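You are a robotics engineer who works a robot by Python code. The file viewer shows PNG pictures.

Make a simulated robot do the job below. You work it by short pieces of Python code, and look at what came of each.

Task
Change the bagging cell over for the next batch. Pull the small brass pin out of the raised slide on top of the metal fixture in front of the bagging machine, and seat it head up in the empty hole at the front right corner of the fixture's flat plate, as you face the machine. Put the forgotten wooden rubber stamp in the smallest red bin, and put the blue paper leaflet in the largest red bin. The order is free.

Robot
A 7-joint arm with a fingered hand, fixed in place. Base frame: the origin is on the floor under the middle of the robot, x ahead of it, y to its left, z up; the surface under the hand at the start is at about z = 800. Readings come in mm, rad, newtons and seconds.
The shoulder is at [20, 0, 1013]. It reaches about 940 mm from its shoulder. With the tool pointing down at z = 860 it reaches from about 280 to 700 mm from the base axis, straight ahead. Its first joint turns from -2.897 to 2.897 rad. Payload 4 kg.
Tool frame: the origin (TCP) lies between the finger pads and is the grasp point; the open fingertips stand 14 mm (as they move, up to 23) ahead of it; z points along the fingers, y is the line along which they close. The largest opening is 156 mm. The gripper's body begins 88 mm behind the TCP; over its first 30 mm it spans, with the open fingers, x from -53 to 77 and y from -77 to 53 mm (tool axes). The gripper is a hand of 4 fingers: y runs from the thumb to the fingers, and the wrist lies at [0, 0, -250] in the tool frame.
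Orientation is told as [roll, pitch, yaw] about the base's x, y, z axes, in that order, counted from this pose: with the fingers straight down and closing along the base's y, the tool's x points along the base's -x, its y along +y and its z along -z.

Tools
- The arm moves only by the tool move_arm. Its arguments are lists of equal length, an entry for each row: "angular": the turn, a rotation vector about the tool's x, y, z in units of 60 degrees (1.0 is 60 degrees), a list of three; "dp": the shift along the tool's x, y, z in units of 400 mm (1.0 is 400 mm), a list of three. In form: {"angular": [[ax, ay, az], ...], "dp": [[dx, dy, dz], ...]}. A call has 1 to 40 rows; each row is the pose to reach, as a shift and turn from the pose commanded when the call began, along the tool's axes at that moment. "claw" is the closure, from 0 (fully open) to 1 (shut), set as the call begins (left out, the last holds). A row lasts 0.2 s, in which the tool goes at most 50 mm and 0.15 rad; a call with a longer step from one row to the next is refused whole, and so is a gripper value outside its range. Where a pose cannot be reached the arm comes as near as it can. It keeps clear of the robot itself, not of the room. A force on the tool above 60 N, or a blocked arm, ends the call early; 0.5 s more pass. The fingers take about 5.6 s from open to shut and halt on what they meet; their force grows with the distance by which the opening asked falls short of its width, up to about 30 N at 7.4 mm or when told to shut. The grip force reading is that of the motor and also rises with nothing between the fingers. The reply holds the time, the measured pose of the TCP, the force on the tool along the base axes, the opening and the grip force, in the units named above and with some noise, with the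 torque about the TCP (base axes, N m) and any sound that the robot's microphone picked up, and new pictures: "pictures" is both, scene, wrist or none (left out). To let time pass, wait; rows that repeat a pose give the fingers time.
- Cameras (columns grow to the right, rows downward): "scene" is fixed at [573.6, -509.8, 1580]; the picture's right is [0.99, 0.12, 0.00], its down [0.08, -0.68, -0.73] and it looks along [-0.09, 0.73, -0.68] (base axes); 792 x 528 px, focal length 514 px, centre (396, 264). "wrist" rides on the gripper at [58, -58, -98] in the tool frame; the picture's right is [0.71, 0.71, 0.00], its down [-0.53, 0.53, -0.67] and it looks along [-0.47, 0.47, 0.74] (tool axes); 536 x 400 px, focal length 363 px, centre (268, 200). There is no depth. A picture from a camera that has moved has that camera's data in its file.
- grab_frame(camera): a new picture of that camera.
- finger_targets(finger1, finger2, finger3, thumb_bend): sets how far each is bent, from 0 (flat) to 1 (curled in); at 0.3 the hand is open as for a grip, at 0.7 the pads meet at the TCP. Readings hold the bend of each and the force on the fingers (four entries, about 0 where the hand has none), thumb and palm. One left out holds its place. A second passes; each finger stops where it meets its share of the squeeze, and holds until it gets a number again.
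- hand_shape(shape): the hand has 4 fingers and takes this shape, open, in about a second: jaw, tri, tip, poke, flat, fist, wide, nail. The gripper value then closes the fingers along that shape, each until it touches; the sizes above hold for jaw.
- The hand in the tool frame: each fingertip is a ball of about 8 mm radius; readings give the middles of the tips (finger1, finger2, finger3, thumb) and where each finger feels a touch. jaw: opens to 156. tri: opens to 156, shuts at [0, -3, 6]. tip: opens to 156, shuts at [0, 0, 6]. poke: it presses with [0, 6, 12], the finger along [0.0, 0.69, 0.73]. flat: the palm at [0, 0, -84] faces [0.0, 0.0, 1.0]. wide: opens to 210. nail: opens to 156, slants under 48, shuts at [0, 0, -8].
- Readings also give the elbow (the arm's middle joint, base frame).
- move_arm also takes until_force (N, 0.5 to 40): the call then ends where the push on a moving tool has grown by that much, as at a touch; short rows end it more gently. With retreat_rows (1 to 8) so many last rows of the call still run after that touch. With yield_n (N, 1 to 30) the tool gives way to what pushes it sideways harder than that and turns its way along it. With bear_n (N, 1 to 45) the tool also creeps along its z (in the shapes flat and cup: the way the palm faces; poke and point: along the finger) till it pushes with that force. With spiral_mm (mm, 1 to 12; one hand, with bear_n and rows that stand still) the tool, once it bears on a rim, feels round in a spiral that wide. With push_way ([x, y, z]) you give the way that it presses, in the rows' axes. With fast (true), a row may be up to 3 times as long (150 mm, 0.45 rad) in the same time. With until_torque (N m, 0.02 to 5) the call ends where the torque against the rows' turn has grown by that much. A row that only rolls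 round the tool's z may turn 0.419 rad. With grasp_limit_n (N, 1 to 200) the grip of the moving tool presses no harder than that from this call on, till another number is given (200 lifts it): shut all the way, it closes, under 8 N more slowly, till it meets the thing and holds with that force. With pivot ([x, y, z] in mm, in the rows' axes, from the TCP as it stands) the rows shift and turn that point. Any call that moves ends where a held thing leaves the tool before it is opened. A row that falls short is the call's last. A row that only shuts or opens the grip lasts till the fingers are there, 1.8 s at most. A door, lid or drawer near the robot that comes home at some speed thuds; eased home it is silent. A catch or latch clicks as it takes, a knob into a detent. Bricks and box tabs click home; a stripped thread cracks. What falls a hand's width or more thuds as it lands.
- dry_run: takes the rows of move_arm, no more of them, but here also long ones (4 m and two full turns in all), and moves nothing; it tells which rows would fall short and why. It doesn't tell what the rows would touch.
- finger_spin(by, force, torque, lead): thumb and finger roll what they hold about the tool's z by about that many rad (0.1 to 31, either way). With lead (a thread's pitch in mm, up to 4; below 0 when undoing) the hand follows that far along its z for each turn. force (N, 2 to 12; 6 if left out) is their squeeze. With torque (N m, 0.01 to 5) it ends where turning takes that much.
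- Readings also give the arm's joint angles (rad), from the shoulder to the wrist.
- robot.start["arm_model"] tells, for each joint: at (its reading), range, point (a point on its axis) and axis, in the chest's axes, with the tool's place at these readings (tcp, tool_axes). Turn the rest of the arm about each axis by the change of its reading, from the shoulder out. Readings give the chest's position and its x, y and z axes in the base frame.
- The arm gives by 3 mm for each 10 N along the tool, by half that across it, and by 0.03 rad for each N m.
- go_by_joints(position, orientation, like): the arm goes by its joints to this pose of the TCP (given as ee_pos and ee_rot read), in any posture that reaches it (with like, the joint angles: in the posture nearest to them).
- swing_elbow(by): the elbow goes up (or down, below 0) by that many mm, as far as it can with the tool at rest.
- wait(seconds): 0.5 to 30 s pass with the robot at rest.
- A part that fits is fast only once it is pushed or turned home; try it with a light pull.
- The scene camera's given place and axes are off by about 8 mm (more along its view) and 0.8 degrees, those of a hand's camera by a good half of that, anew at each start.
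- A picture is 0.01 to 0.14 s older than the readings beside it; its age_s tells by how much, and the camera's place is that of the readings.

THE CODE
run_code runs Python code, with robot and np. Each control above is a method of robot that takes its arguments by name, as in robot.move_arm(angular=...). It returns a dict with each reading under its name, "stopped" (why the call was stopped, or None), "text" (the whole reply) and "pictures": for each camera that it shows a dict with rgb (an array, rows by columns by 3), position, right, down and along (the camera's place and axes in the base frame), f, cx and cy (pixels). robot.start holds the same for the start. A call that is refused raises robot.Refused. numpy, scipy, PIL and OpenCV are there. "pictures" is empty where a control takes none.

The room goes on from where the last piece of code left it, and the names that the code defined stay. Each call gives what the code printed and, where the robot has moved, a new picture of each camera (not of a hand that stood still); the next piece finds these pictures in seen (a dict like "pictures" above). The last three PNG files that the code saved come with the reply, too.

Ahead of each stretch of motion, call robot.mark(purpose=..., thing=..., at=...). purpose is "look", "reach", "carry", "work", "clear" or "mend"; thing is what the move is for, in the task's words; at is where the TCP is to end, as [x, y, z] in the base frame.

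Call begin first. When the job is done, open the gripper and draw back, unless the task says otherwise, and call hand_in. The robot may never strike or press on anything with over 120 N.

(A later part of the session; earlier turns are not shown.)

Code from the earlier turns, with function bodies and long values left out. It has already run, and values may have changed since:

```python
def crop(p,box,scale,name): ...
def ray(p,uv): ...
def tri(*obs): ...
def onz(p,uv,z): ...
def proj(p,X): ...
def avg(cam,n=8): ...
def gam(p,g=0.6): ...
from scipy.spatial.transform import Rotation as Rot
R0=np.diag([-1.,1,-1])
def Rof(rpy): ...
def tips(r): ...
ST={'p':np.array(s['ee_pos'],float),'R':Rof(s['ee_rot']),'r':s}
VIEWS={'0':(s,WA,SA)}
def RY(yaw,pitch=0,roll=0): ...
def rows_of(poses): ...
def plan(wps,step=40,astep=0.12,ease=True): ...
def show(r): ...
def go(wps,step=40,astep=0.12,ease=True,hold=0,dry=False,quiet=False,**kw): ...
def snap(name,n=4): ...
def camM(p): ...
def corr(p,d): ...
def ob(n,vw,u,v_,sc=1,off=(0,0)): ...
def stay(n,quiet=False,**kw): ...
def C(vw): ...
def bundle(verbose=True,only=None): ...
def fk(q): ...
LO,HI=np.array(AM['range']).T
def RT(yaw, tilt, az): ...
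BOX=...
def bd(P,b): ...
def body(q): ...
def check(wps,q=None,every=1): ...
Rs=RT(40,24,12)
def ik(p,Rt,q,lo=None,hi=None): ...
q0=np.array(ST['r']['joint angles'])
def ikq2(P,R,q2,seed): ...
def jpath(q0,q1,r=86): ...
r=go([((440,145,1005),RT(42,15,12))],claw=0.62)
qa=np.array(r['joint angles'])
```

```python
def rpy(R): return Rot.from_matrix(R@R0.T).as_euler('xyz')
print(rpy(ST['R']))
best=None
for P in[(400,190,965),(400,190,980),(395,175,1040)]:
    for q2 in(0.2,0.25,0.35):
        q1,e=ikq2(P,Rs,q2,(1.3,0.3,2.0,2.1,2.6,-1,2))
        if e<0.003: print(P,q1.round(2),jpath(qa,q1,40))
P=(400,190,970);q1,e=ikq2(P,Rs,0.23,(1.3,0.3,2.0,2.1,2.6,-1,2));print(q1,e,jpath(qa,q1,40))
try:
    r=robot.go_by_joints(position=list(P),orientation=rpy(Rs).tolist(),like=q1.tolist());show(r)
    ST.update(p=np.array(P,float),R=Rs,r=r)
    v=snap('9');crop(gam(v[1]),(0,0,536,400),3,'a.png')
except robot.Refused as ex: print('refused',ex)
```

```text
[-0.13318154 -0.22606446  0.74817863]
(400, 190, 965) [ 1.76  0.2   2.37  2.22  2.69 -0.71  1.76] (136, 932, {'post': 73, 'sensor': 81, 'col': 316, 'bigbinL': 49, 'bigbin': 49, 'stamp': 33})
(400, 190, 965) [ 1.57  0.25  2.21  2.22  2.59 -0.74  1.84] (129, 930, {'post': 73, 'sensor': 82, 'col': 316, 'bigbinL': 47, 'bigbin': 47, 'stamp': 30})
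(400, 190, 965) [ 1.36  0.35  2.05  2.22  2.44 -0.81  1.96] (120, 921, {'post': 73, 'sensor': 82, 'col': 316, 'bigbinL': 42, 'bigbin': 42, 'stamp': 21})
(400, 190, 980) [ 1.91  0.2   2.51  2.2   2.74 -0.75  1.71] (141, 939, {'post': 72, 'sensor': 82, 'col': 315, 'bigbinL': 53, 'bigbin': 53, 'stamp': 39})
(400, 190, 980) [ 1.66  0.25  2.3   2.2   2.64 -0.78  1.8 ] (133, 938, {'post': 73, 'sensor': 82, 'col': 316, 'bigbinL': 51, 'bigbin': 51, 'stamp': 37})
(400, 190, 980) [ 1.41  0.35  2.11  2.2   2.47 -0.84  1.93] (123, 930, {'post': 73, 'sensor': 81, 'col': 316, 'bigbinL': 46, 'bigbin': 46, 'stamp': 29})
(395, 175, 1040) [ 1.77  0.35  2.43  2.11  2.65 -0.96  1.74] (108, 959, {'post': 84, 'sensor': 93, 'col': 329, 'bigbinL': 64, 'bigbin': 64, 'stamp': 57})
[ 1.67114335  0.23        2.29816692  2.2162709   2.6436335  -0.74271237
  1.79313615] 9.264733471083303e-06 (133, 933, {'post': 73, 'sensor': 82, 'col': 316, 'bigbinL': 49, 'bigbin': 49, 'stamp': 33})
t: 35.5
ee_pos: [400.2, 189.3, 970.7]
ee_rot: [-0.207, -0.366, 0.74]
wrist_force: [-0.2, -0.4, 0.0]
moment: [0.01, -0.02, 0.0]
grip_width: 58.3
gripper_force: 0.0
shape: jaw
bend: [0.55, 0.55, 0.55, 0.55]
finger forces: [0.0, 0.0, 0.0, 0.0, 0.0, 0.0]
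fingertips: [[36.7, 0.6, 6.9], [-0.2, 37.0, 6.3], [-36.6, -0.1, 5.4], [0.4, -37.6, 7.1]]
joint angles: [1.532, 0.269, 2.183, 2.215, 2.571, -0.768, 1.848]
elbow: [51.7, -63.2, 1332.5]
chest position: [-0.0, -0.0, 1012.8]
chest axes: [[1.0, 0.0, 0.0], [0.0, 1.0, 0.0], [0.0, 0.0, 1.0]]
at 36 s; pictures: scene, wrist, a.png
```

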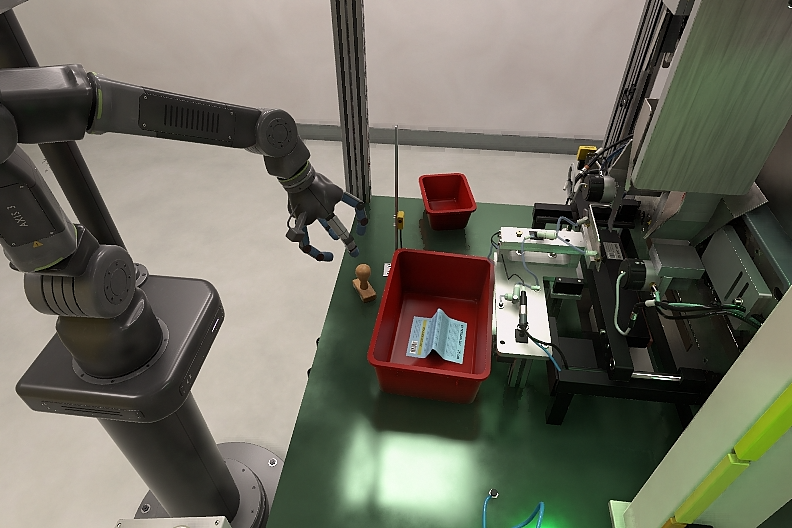

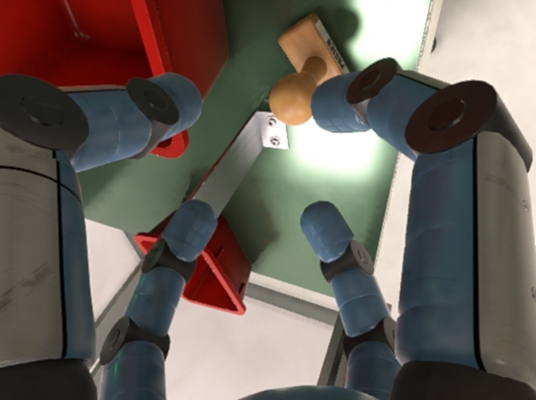

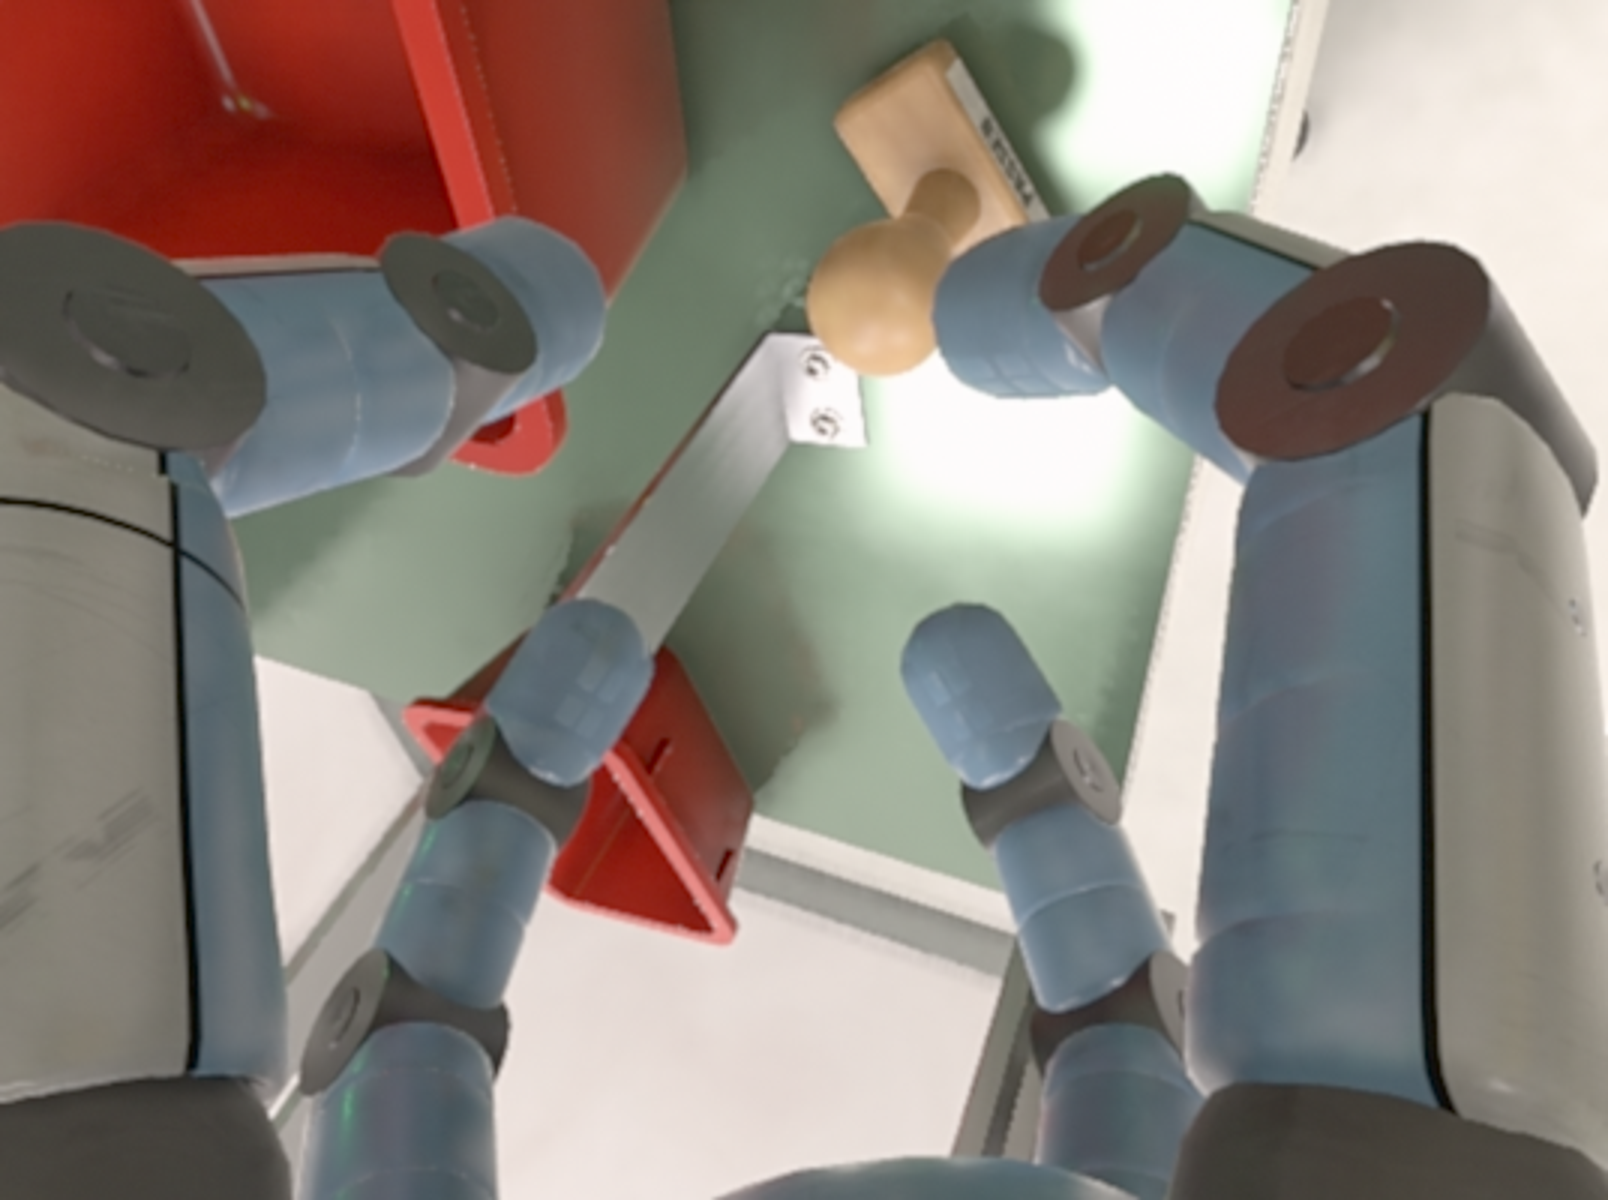

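```python
ob('knob','9',882,298,3);ob('knob','8',329,139.5);ob('pf_fl','9',866,446,3)
ob('pf_nr','9',768,334,3);ob('pf_nr','7',763,480,3);ob('pf_nr','0',305,440,6,(340,150))
PT=bundle(only=['knob','pf_fl','pf_nr','pin','hole'])
K=PT['knob'].copy()
BOX.pop('stamp');BOX.pop('bigbin')
W=[(K-Rs[:,2]*55,Rs),(K,Rs),((420,228,925),Rs),((400,320,975),Rs),((440,430,975),Rs),((520,480,975),Rs),((582,492,960),Rs),((584,493,862),Rs)]
q=check(W);go(W,dry=True)
r=go(W[:2],step=25)
v=snap('10');crop(gam(v[1]),(0,0,536,400),2,'a.png');crop(gam(v[2]),(280,160,460,320),6,'b.png')
```

```text
w [ 3.33  3.47 -4.65  0.09  0.3  -0.09] s [  6.14   3.99 -12.71   0.13   0.13   0.24] zT 800.3 cost 16.4
hole [689.4   5.  944.2] {'S': [-0.0, 0.0], '0': [0.0, 0.0]}
pin [ 717.2  201.5 1009.3] {'S': [0.0, 0.2], '0': [0.1, 0.2]}
knob [427.5 226.  860. ] {'S': [-0.2, 0.4], '0': [-0.4, 0.1], '7': [0.3, 0.2], '9': [0.1, 0.2], '8': [-0.3, -0.3]}
pf_fl [458.7 319.2 801.5] {'S': [-0.0, 0.2], '0': [0.1, -0.2], '7': [-0.0, -0.5], '9': [-0.2, 0.6]}
pf_nr [488.3 281.8 800.4] {'9': [0.2, -0.8], '7': [-0.0, 0.7], '0': [-0.0, 0.4]}
{'S0': [1.1, -0.2], 'S1': [0.0, -0.0], 'S2': [0.5, 0.9], 'S3': [-0.8, 0.6], 'S4': [1.4, -0.2], 'S5': [-1.2, -0.6], 'S6': [-1.3, 0.4]}
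{'0': [-0.08, 0.01, 0.04, 0.0, -0.0, -0.03], '1': [0.6, -0.06, -0.18, -0.01, 0.11, -0.02], '2': [-0.25, 0.38, -0.07, -0.05, -0.04, 0.02], '7': [-0.05, -0.04, 0.11, 0.01, -0.01, 0.0], '8': [-0.34, -0.32, 0.0, 0.06, -0.07, -0.02], '9': [0.26, 0.13, -0.01, -0.01, 0.04, 0.03]}
[400. 198. 960.] [ 1.51  0.23  2.16  2.22  2.59 -0.73  1.85] el [  54.  -52. 1335.] 0.0 {'bigbinL': (67, 'tips')}
[402. 211. 939.] [ 1.46  0.13  2.1   2.23  2.67 -0.64  1.83] el [  55.  -19. 1338.] 0.0 {'post': (66, 'palm'), 'bigbinL': (55, 'tips')}
[407. 222. 903.] [ 1.85 -0.04  2.45  2.24  2.86 -0.5   1.7 ] el [  54.   34. 1337.] 0.001 {'post': (55, 'palm'), 'sensor': (63, 'palm'), 'bigbinL': (39, 'tips')}
[423. 225. 869.] [ 1.98 -0.15  2.57  2.24  2.86 -0.39  1.73] el [  70.   65. 1330.] 0.031 {'post': (45, 'palm'), 'sensor': (53, 'palm'), 'bigbinL': (27, 'tips')}
[425. 227. 887.] [ 1.97 -0.11  2.57  2.22  2.86 -0.44  1.71] el [  65.   55. 1333.] 0.028 {'post': (42, 'palm'), 'sensor': (49, 'palm'), 'bigbinL': (25, 'tips')}
[420. 228. 925.] [ 2.06 -0.03  2.57  2.17  2.86 -0.57  1.69] el [  57.   27. 1337.] 0.012 {'post': (54, 'palm'), 'sensor': (62, 'palm'), 'bigbinL': (16, 'tips')}
[411. 251. 952.] [ 1.9  -0.01  2.56  2.11  2.86 -0.66  1.73] el [  51.   26. 1338.] 0.0 {'post': (39, 'palm'), 'sensor': (46, 'tips'), 'bigbinL': (54, 'tips')}
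[404. 284. 968.] [ 1.83 -0.04  2.57  2.03  2.86 -0.73  1.79] el [  51.   38. 1337.] 0.001 {'post': (41, 'palm'), 'sensor': (48, 'tips')}
[400. 321. 975.] [ 1.94 -0.1   2.57  1.94  2.86 -0.77  1.85] el [  62.   52. 1334.] 0.026 {'post': (4, 'palm'), 'sensor': (20, 'tips'), 'bigbinL': (51, 'tips')}
[406. 358. 975.] [ 1.72 -0.18  2.57  1.88  2.86 -0.77  1.91] el [  54.   86. 1327.] 0.054 {'post': (51, 'palm'), 'sensor': (60, 'tips')}
[419. 393. 975.] [ 1.7  -0.27  2.57  1.79  2.86 -0.77  1.95] el [  56.  114. 1318.] 0.099 {'post': (57, 'palm'), 'sensor': (68, 'tips')}
[437. 426. 975.] [ 1.7  -0.36  2.57  1.7   2.86 -0.77  1.98] el [  59.  141. 1306.] 0.15 {'post': (66, 'palm')}
[464. 453. 975.] [ 1.72 -0.45  2.57  1.6   2.86 -0.76  2.  ] el [  65.  166. 1292.] 0.204 {'col': (58, 'palm')}
[497. 471. 975.] [ 1.75 -0.54  2.57  1.51  2.86 -0.75  2.  ] el [  75.  187. 1276.] 0.258 {'post': (65, 'cam'), 'col': (45, 'palm')}
[533. 483. 974.] [ 1.8  -0.62  2.57  1.42  2.86 -0.73  1.99] el [  88.  204. 1260.] 0.309 {'post': (49, 'cam'), 'col': (34, 'wrist')}
[569. 490. 967.] [ 1.85 -0.7   2.57  1.34  2.86 -0.71  1.99] el [ 103.  219. 1242.] 0.355 {'post': (35, 'cam'), 'col': (27, 'wrist')}
[583. 493. 938.] [ 1.87 -0.76  2.57  1.32  2.86 -0.65  2.02] el [ 112.  231. 1226.] 0.368 {'post': (32, 'cam'), 'sensor': (51, 'cam'), 'col': (24, 'wrist')}
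[584. 493. 900.] [ 1.87 -0.82  2.57  1.34  2.86 -0.59  2.06] el [ 115.  242. 1212.] 0.364 {'post': (33, 'cam'), 'sensor': (38, 'cam'), 'col': (24, 'wrist')}
[584. 493. 875.] [ 1.87 -0.86  2.57  1.35  2.86 -0.54  2.08] el [ 118.  250. 1201.] 0.361 {'post': (33, 'cam'), 'sensor': (38, 'cam'), 'col': (25, 'wrist')}
[584. 493. 862.] [ 1.87 -0.88  2.57  1.35  2.86 -0.52  2.1 ] el [ 120.  253. 1195.] 0.36 {'post': (33, 'cam'), 'sensor': (38, 'cam'), 'col': (25, 'wrist')}
20 every row is in reach
fingertips at the last pose, as now bent (base frame): [[561.0, 470.0, 843.0], [564.0, 522.0, 849.0], [612.0, 517.0, 870.0], [610.0, 464.0, 863.0]]
t: 38.1
ee_pos: [426.5, 223.9, 860.7]
ee_rot: [-0.2, -0.367, 0.735]
wrist_force: [0.4, -0.7, 0.4]
moment: [-0.02, 0.04, 0.03]
grip_width: 58.3
gripper_force: 0.1
shape: jaw
bend: [0.55, 0.55, 0.55, 0.55]
finger forces: [0.0, 0.0, 0.1, 0.0, 0.0, 0.0]
fingertips: [[36.7, 0.6, 6.9], [-0.2, 37.0, 6.3], [-36.6, -0.1, 5.4], [0.4, -37.6, 7.1]]
joint angles: [0.419, 0.328, 1.087, 2.215, 2.208, -0.552, 2.222]
elbow: [144.2, -18.4, 1317.9]
joints allow a turn about the tool's z of: [0.873, -5.411]
chest position: [-0.0, -0.0, 1012.8]
chest axes: [[1.0, 0.0, 0.0], [0.0, 1.0, 0.0], [0.0, 0.0, 1.0]]
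at 38 s; pictures: scene, wrist, a.png, b.png
```

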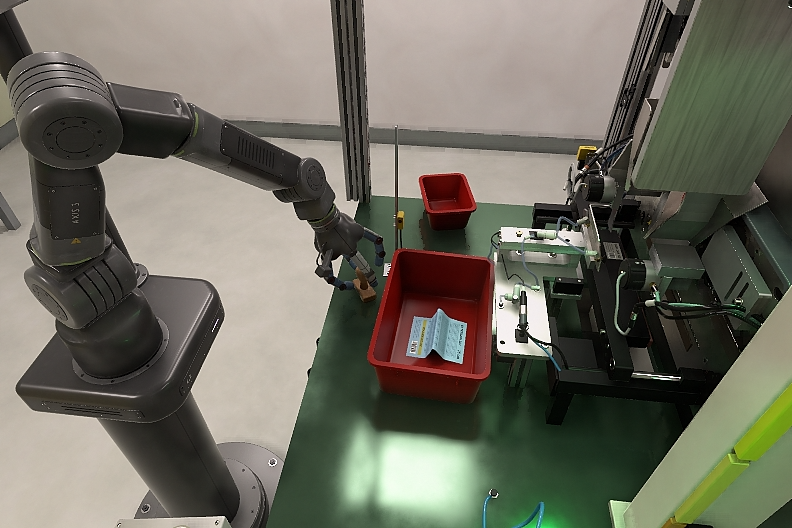

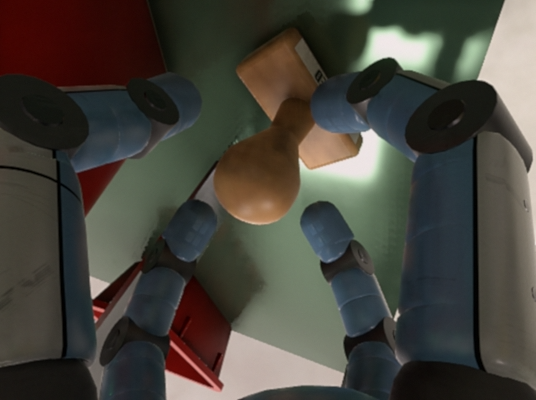

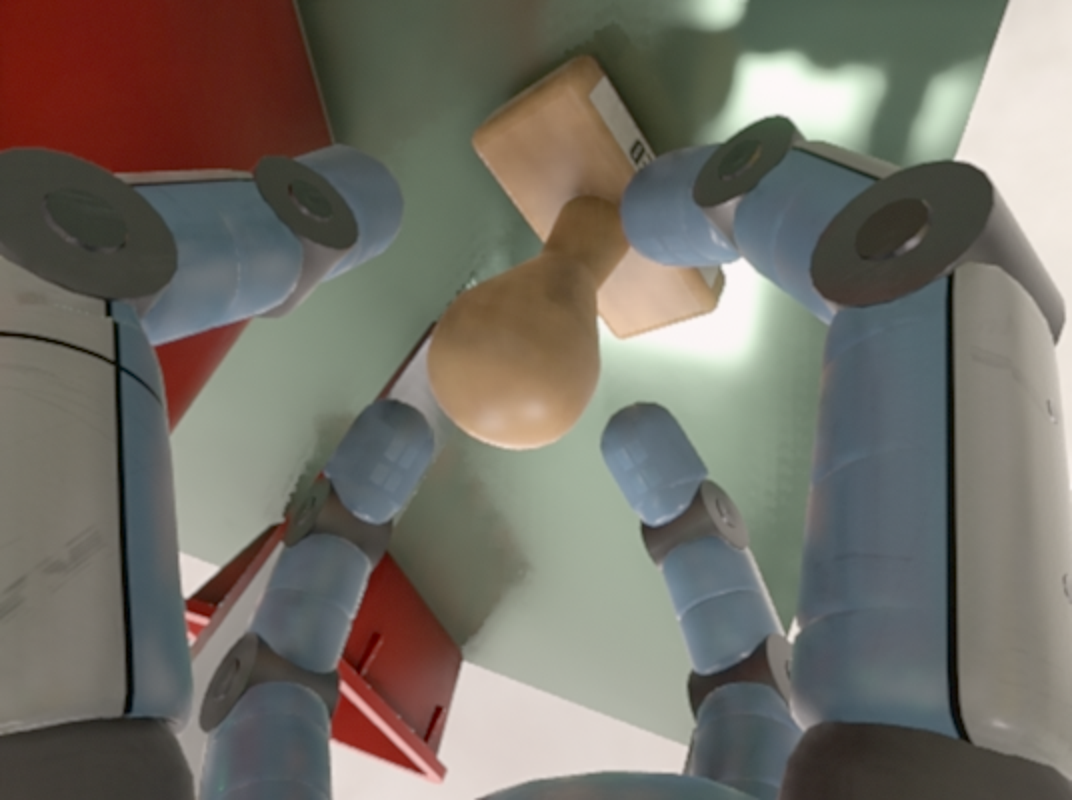

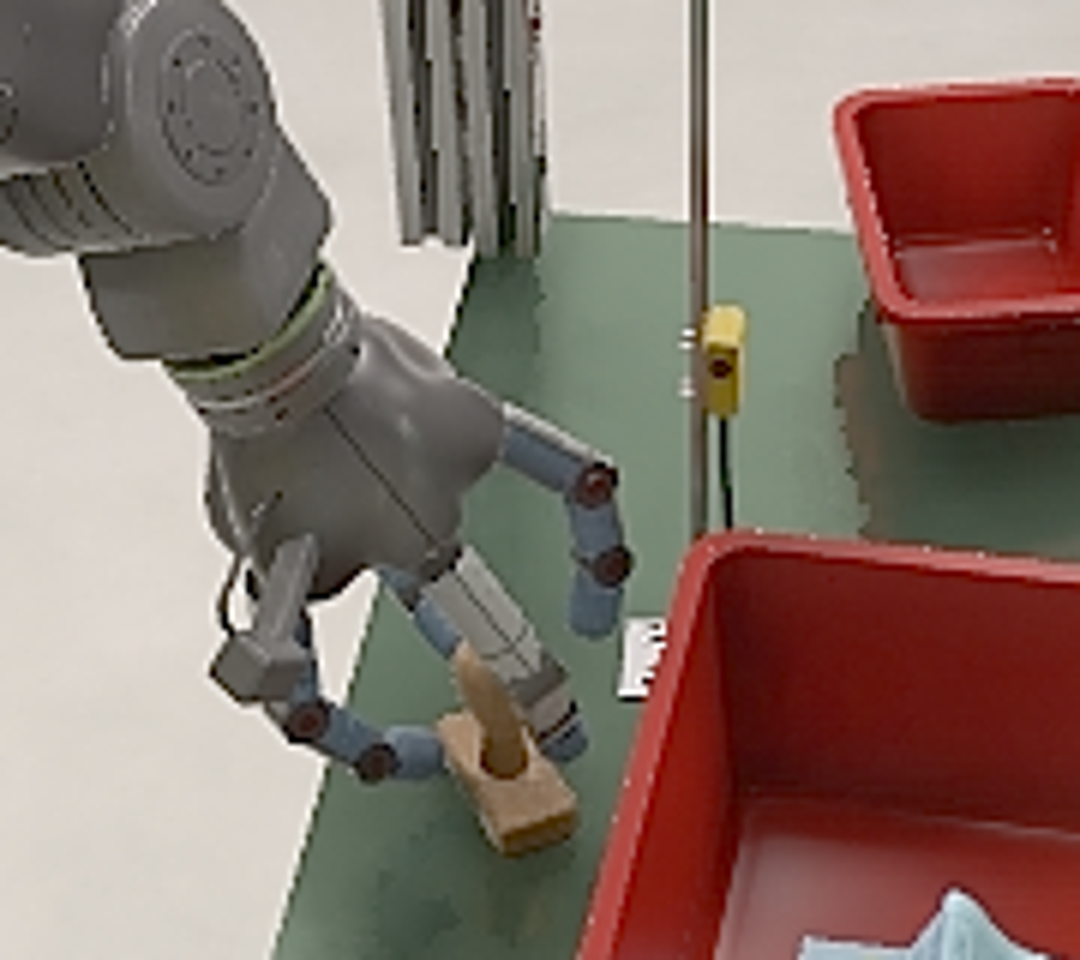

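```python
ob('knob','10',514,364,2)
o,d=ray(C('10'),(257,182));Kc=o+d*16.2/np.sin(np.arctan(42.5/363.1));print('knob in tool',Rof(r['ee_rot']).T@(Kc-r['ee_pos']),Kc)
r=stay(2,claw=1.0,grasp_limit_n=14)
v=snap('11');crop(gam(v[1]),(0,0,536,400),2,'a.png');crop(gam(v[2]),(280,160,460,320),6,'b.png')
def body(q):
    x,R,pts,axs=fk(q);L=lambda a,b,n=12:np.linspace(a,b,n)
    fing=np.vstack([np.vstack([L(u*45+[0,0,-95],u*60+[0,0,-45],4),L(u*60+[0,0,-45],u*30+[0,0,6],4)]) for u in np.array([[1,0,0],[0,1,0],[-1,0,0],[0,-1,0.]])])
    return {'fore':(L(pts[4],pts[5],20),48),'wrist':(L(pts[5]-axs[5]*10,pts[5]+axs[5]*10),55),'elbow':(L(pts[3],pts[4]),70),'neck':(L(pts[5],x-R[:,2]*150),45),'palm':(L(x-R[:,2]*135,x-R[:,2]*105),58),'fing':(x+fing@R.T,12),'cam':(L(x+R@[58,-58,-98],x+R@[64,-64,-108]),22)}
W=[((420,226,925),Rs),((395,320,975),Rs),((435,430,975),Rs),((520,480,975),Rs),((582,492,960),Rs),((584,493,862),Rs)]
q=check(W);go(W,dry=True)
```

```text
knob in tool [-4.47299005  4.0947819   4.45791564] [428.87947065 230.26688382 857.46753957]
t: 40.5
ee_pos: [426.3, 223.8, 860.6]
ee_rot: [-0.202, -0.366, 0.735]
wrist_force: [-0.4, 0.6, -0.8]
mean force: [-0.06, -0.11, 0.08]
moment: [-0.03, 0.04, -0.01]
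grip_width: 25.2
gripper_force: 14.2
shape: jaw
bend: [0.64, 0.64, 0.64, 0.64]
finger forces: [12.3, 13.1, 12.0, 0.0, 11.5, 0.1]
fingertips: [[20.7, -0.1, 4.5], [-0.1, 20.4, 6.0], [-19.8, -0.3, 4.9], [0.3, -19.4, 5.9]]
touch: [[15.1, 0.5, 5.1], [0.0, 14.9, 5.0], [-15.0, 0.3, 4.9], [0.4, -15.5, 2.5]]
joint angles: [0.419, 0.33, 1.087, 2.215, 2.21, -0.553, 2.222]
elbow: [146.3, -17.9, 1316.8]
joints allow a turn about the tool's z of: [0.873, -5.411]
chest position: [-0.0, -0.0, 1012.8]
chest axes: [[1.0, 0.0, 0.0], [0.0, 1.0, 0.0], [0.0, 0.0, 1.0]]
[427. 226. 872.] [ 0.46  0.3   1.13  2.21  2.26 -0.57  2.18] el [ 136.  -19. 1319.] 0.0 {'post': (26, 'fing'), 'sensor': (33, 'fing'), 'bigbinL': (22, 'fing')}
[424. 226. 897.] [ 0.57  0.24  1.25  2.19  2.4  -0.6   2.06] el [ 115.  -19. 1326.] 0.0 {'post': (28, 'fing'), 'sensor': (35, 'fing'), 'bigbinL': (25, 'fing')}
[417. 229. 934.] [ 0.83  0.12  1.49  2.16  2.64 -0.64  1.86] el [  76.   -7. 1336.] 0.0 {'post': (33, 'fing'), 'sensor': (45, 'fing'), 'bigbinL': (43, 'fing')}
[407. 256. 957.] [ 0.83  0.09  1.56  2.1   2.7  -0.71  1.87] el [  67.    4. 1337.] 0.0 {'post': (41, 'fing'), 'sensor': (47, 'fing'), 'bigbinL': (66, 'fing')}
[398. 290. 970.] [ 0.5   0.12  1.33  2.03  2.64 -0.79  1.98] el [  81.    8. 1335.] 0.0 {'post': (49, 'fing'), 'sensor': (56, 'fing')}
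[395. 327. 975.] [ 0.29  0.26  1.25  1.94  2.46 -0.9   2.16] el [ 121.    7. 1324.] 0.0 {'post': (55, 'fing'), 'sensor': (62, 'fing')}
[403. 364. 975.] [ 0.08  0.39  1.15  1.82  2.34 -0.98  2.26] el [ 160.   22. 1309.] 0.001 {'post': (49, 'fing'), 'sensor': (59, 'fing')}
[416. 399. 975.] [-0.07  0.5   1.08  1.68  2.26 -1.06  2.3 ] el [ 190.   45. 1289.] 0.0 {'post': (43, 'fing'), 'sensor': (66, 'fing')}
[436. 431. 975.] [-0.19  0.62  1.02  1.52  2.2  -1.13  2.29] el [ 214.   70. 1268.] 0.0 {'post': (53, 'fing'), 'col': (61, 'fing')}
[464. 455. 975.] [-0.28  0.72  0.98  1.35  2.16 -1.19  2.24] el [ 233.   95. 1244.] 0.0 {'post': (53, 'cam'), 'col': (41, 'fing')}
[498. 472. 975.] [-0.36  0.82  0.95  1.16  2.13 -1.24  2.16] el [ 247.  118. 1218.] 0.0 {'post': (39, 'cam'), 'col': (38, 'wrist')}
[534. 483. 974.] [-0.43  0.93  0.92  0.94  2.1  -1.28  2.06] el [ 257.  142. 1189.] 0.0 {'post': (40, 'cam'), 'col': (33, 'wrist')}
[570. 490. 967.] [-0.52  1.05  0.9   0.68  2.08 -1.33  1.93] el [ 262.  171. 1154.] 0.0 {'post': (48, 'fore'), 'col': (46, 'wrist')}
[583. 493. 937.] [-0.53  1.12  0.88  0.64  2.07 -1.29  1.92] el [ 267.  178. 1135.] 0.0 {'post': (33, 'fore'), 'col': (54, 'wrist')}
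[584. 493. 900.] [-0.5   1.14  0.87  0.72  2.05 -1.22  1.97] el [ 274.  172. 1128.] 0.0 {'post': (28, 'fore'), 'sensor': (65, 'cam'), 'col': (55, 'wrist')}
[584. 493. 875.] [-0.49  1.15  0.85  0.77  2.04 -1.18  2.  ] el [ 278.  170. 1122.] 0.0 {'post': (26, 'fore'), 'sensor': (61, 'cam'), 'col': (55, 'wrist')}
[584. 493. 862.] [-0.49  1.17  0.85  0.78  2.03 -1.15  2.02] el [ 280.  169. 1119.] 0.001 {'post': (26, 'fore'), 'sensor': (61, 'cam'), 'col': (55, 'wrist')}
17 every row is in reach
fingertips at the last pose, as now bent (base frame): [[572.0, 481.0, 850.0], [574.0, 509.0, 853.0], [600.0, 506.0, 865.0], [598.0, 479.0, 860.0]]
at 41 s; pictures: scene, wrist, a.png, b.png
```

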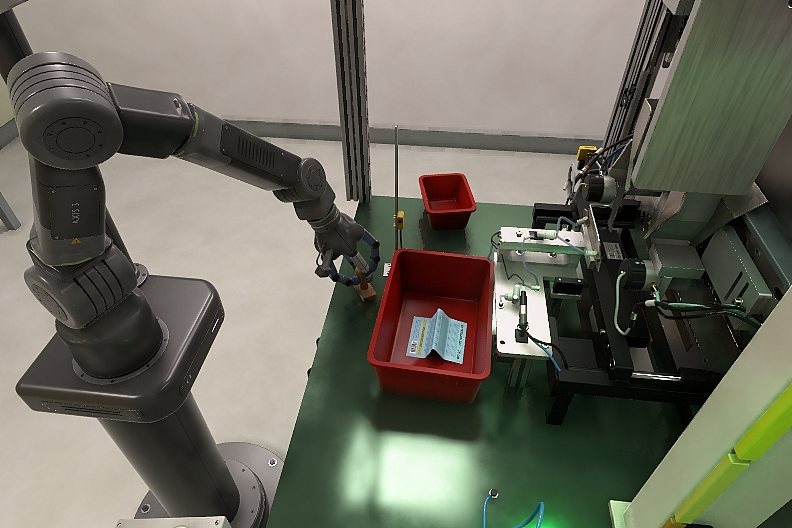

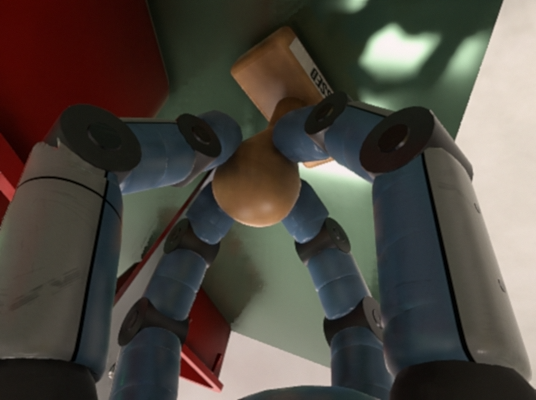

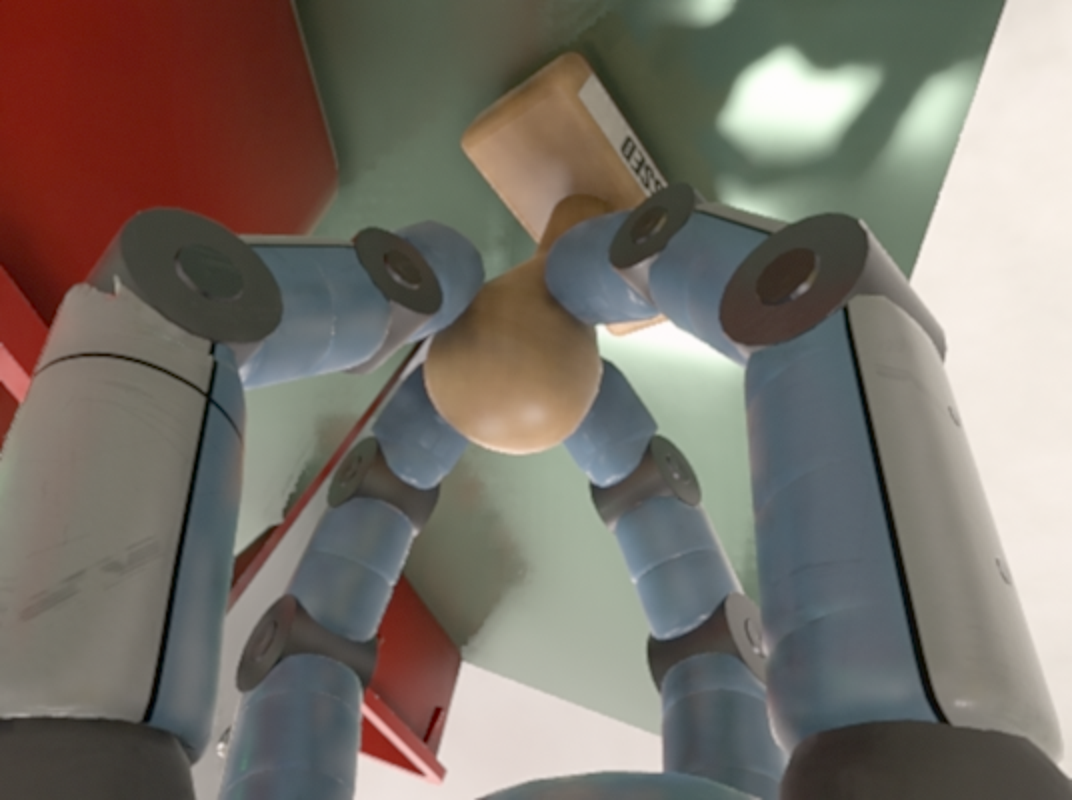

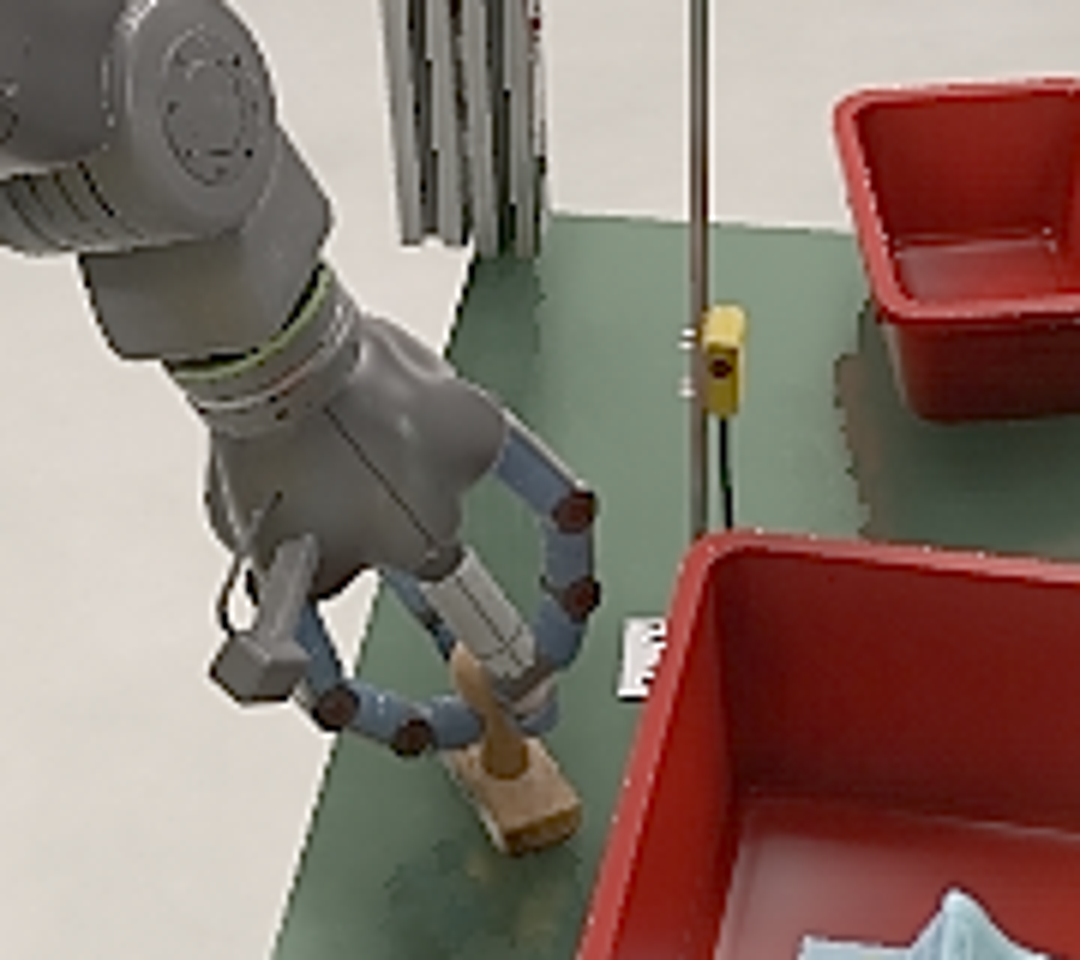

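```python
robot.mark(purpose='carry',thing='wooden rubber stamp',at=[592,495,865])
r=go([((420,224,925),Rs),((395,320,970),Rs),((435,428,970),Rs),((510,475,965),Rs)])
v=snap('12');crop(gam(v[1]),(0,0,536,400),3,'a.png');crop(gam(v[2]),(250,20,520,300),4,'b.png')
```

```text
[resync] stopped in row 12: the held thing left the tool; the commanded pose is now the measured one
t: 43.5
ee_pos: [508.4, 477.3, 961.9]
ee_rot: [-0.203, -0.365, 0.734]
wrist_force: [0.8, 0.5, 0.1]
moment: [0.01, -0.02, 0.03]
grip_width: 10.3
gripper_force: 0.0
shape: jaw
bend: [0.67, 0.68, 0.67, 0.67]
finger forces: [0.1, 0.0, 0.1, 0.0, 0.1, 0.0]
fingertips: [[13.7, 0.0, 6.7], [0.1, 12.2, 5.0], [-14.3, 0.1, 6.3], [0.4, -13.2, 6.0]]
joint angles: [-0.365, 0.88, 0.965, 1.115, 2.084, -1.241, 2.159]
elbow: [257.8, 123.5, 1205.2]
joints allow a turn about the tool's z of: [0.873, -5.236]
chest position: [-0.0, -0.0, 1012.8]
chest axes: [[1.0, 0.0, 0.0], [0.0, 1.0, 0.0], [0.0, 0.0, 1.0]]
heard: thud
stopped in row 12: the held thing left the tool; the commanded pose is now the measured one
at 44 s; pictures: scene, wrist, a.png, b.png
```

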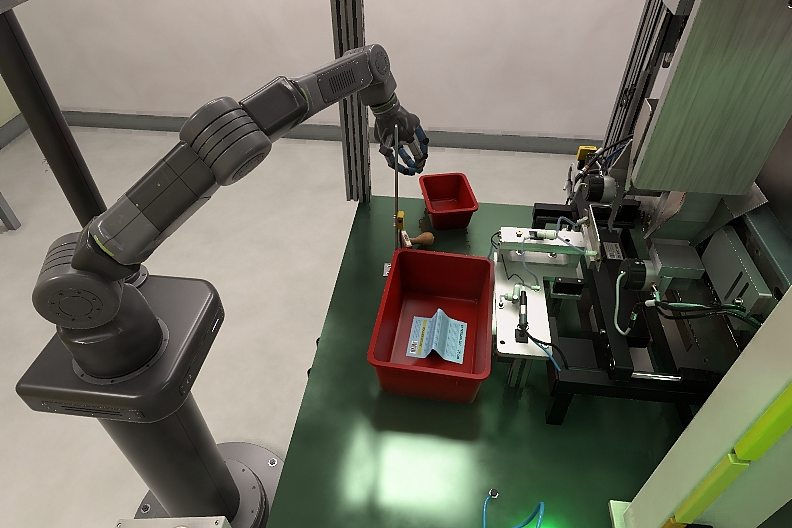

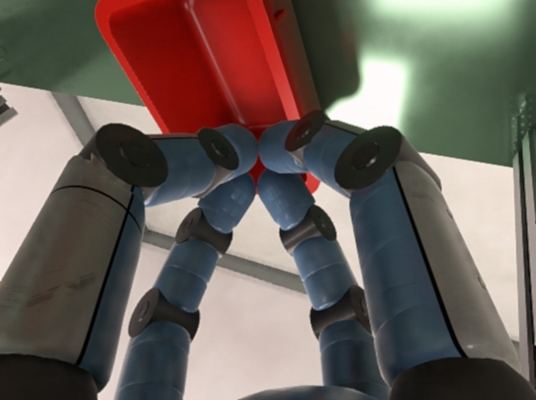

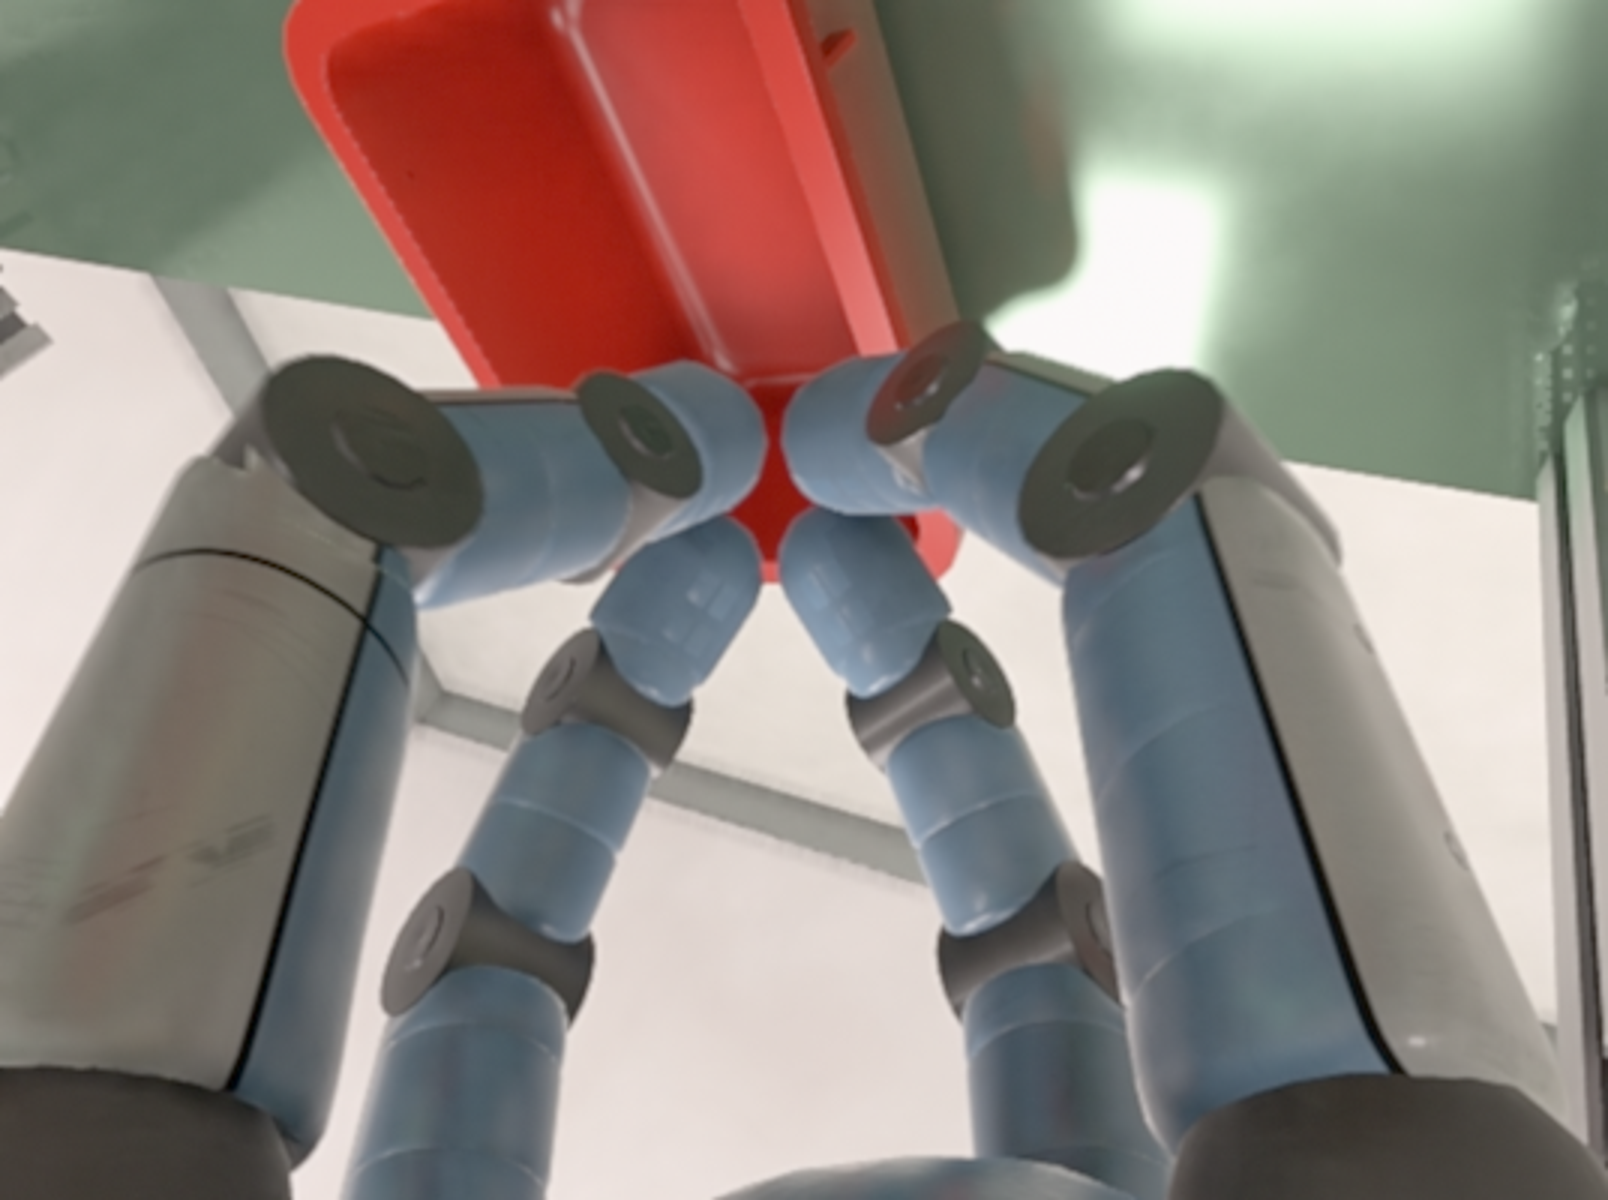

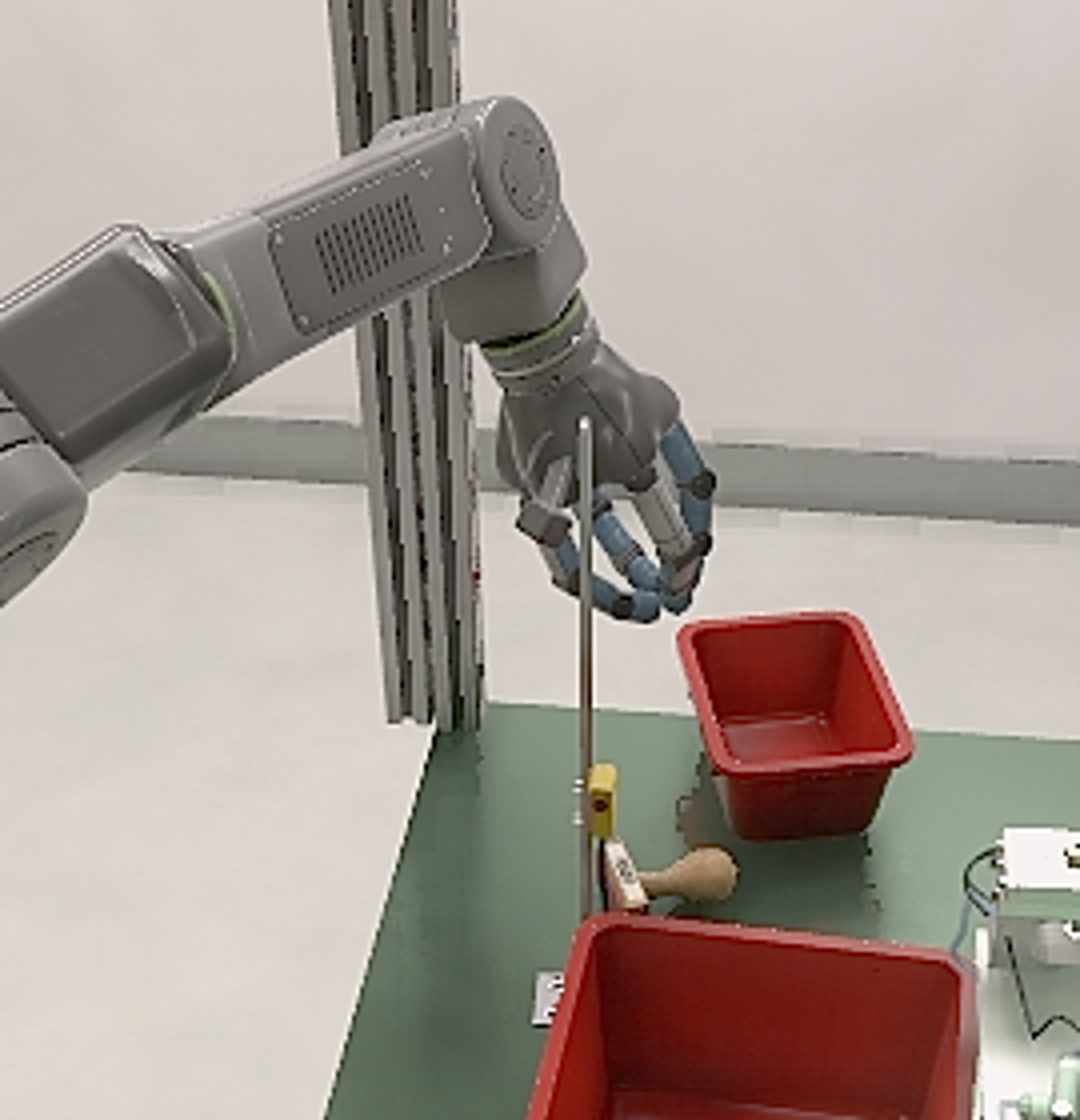

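```python
S12=avg('scene',6)
crop(gam(S12),(390,215,450,260),20,'a.png')
d=np.abs(S12['rgb']-VIEWS['11'][2]['rgb']).mean(2)
crop(np.clip(np.dstack([d]*3)*4,0,255),(380,150,520,280),6,'b.png')
print(onz(C('S'),(428,238.3),815))
```

```text
[550.5 400.7 815. ]
at 44 s; pictures: a.png, b.png
```

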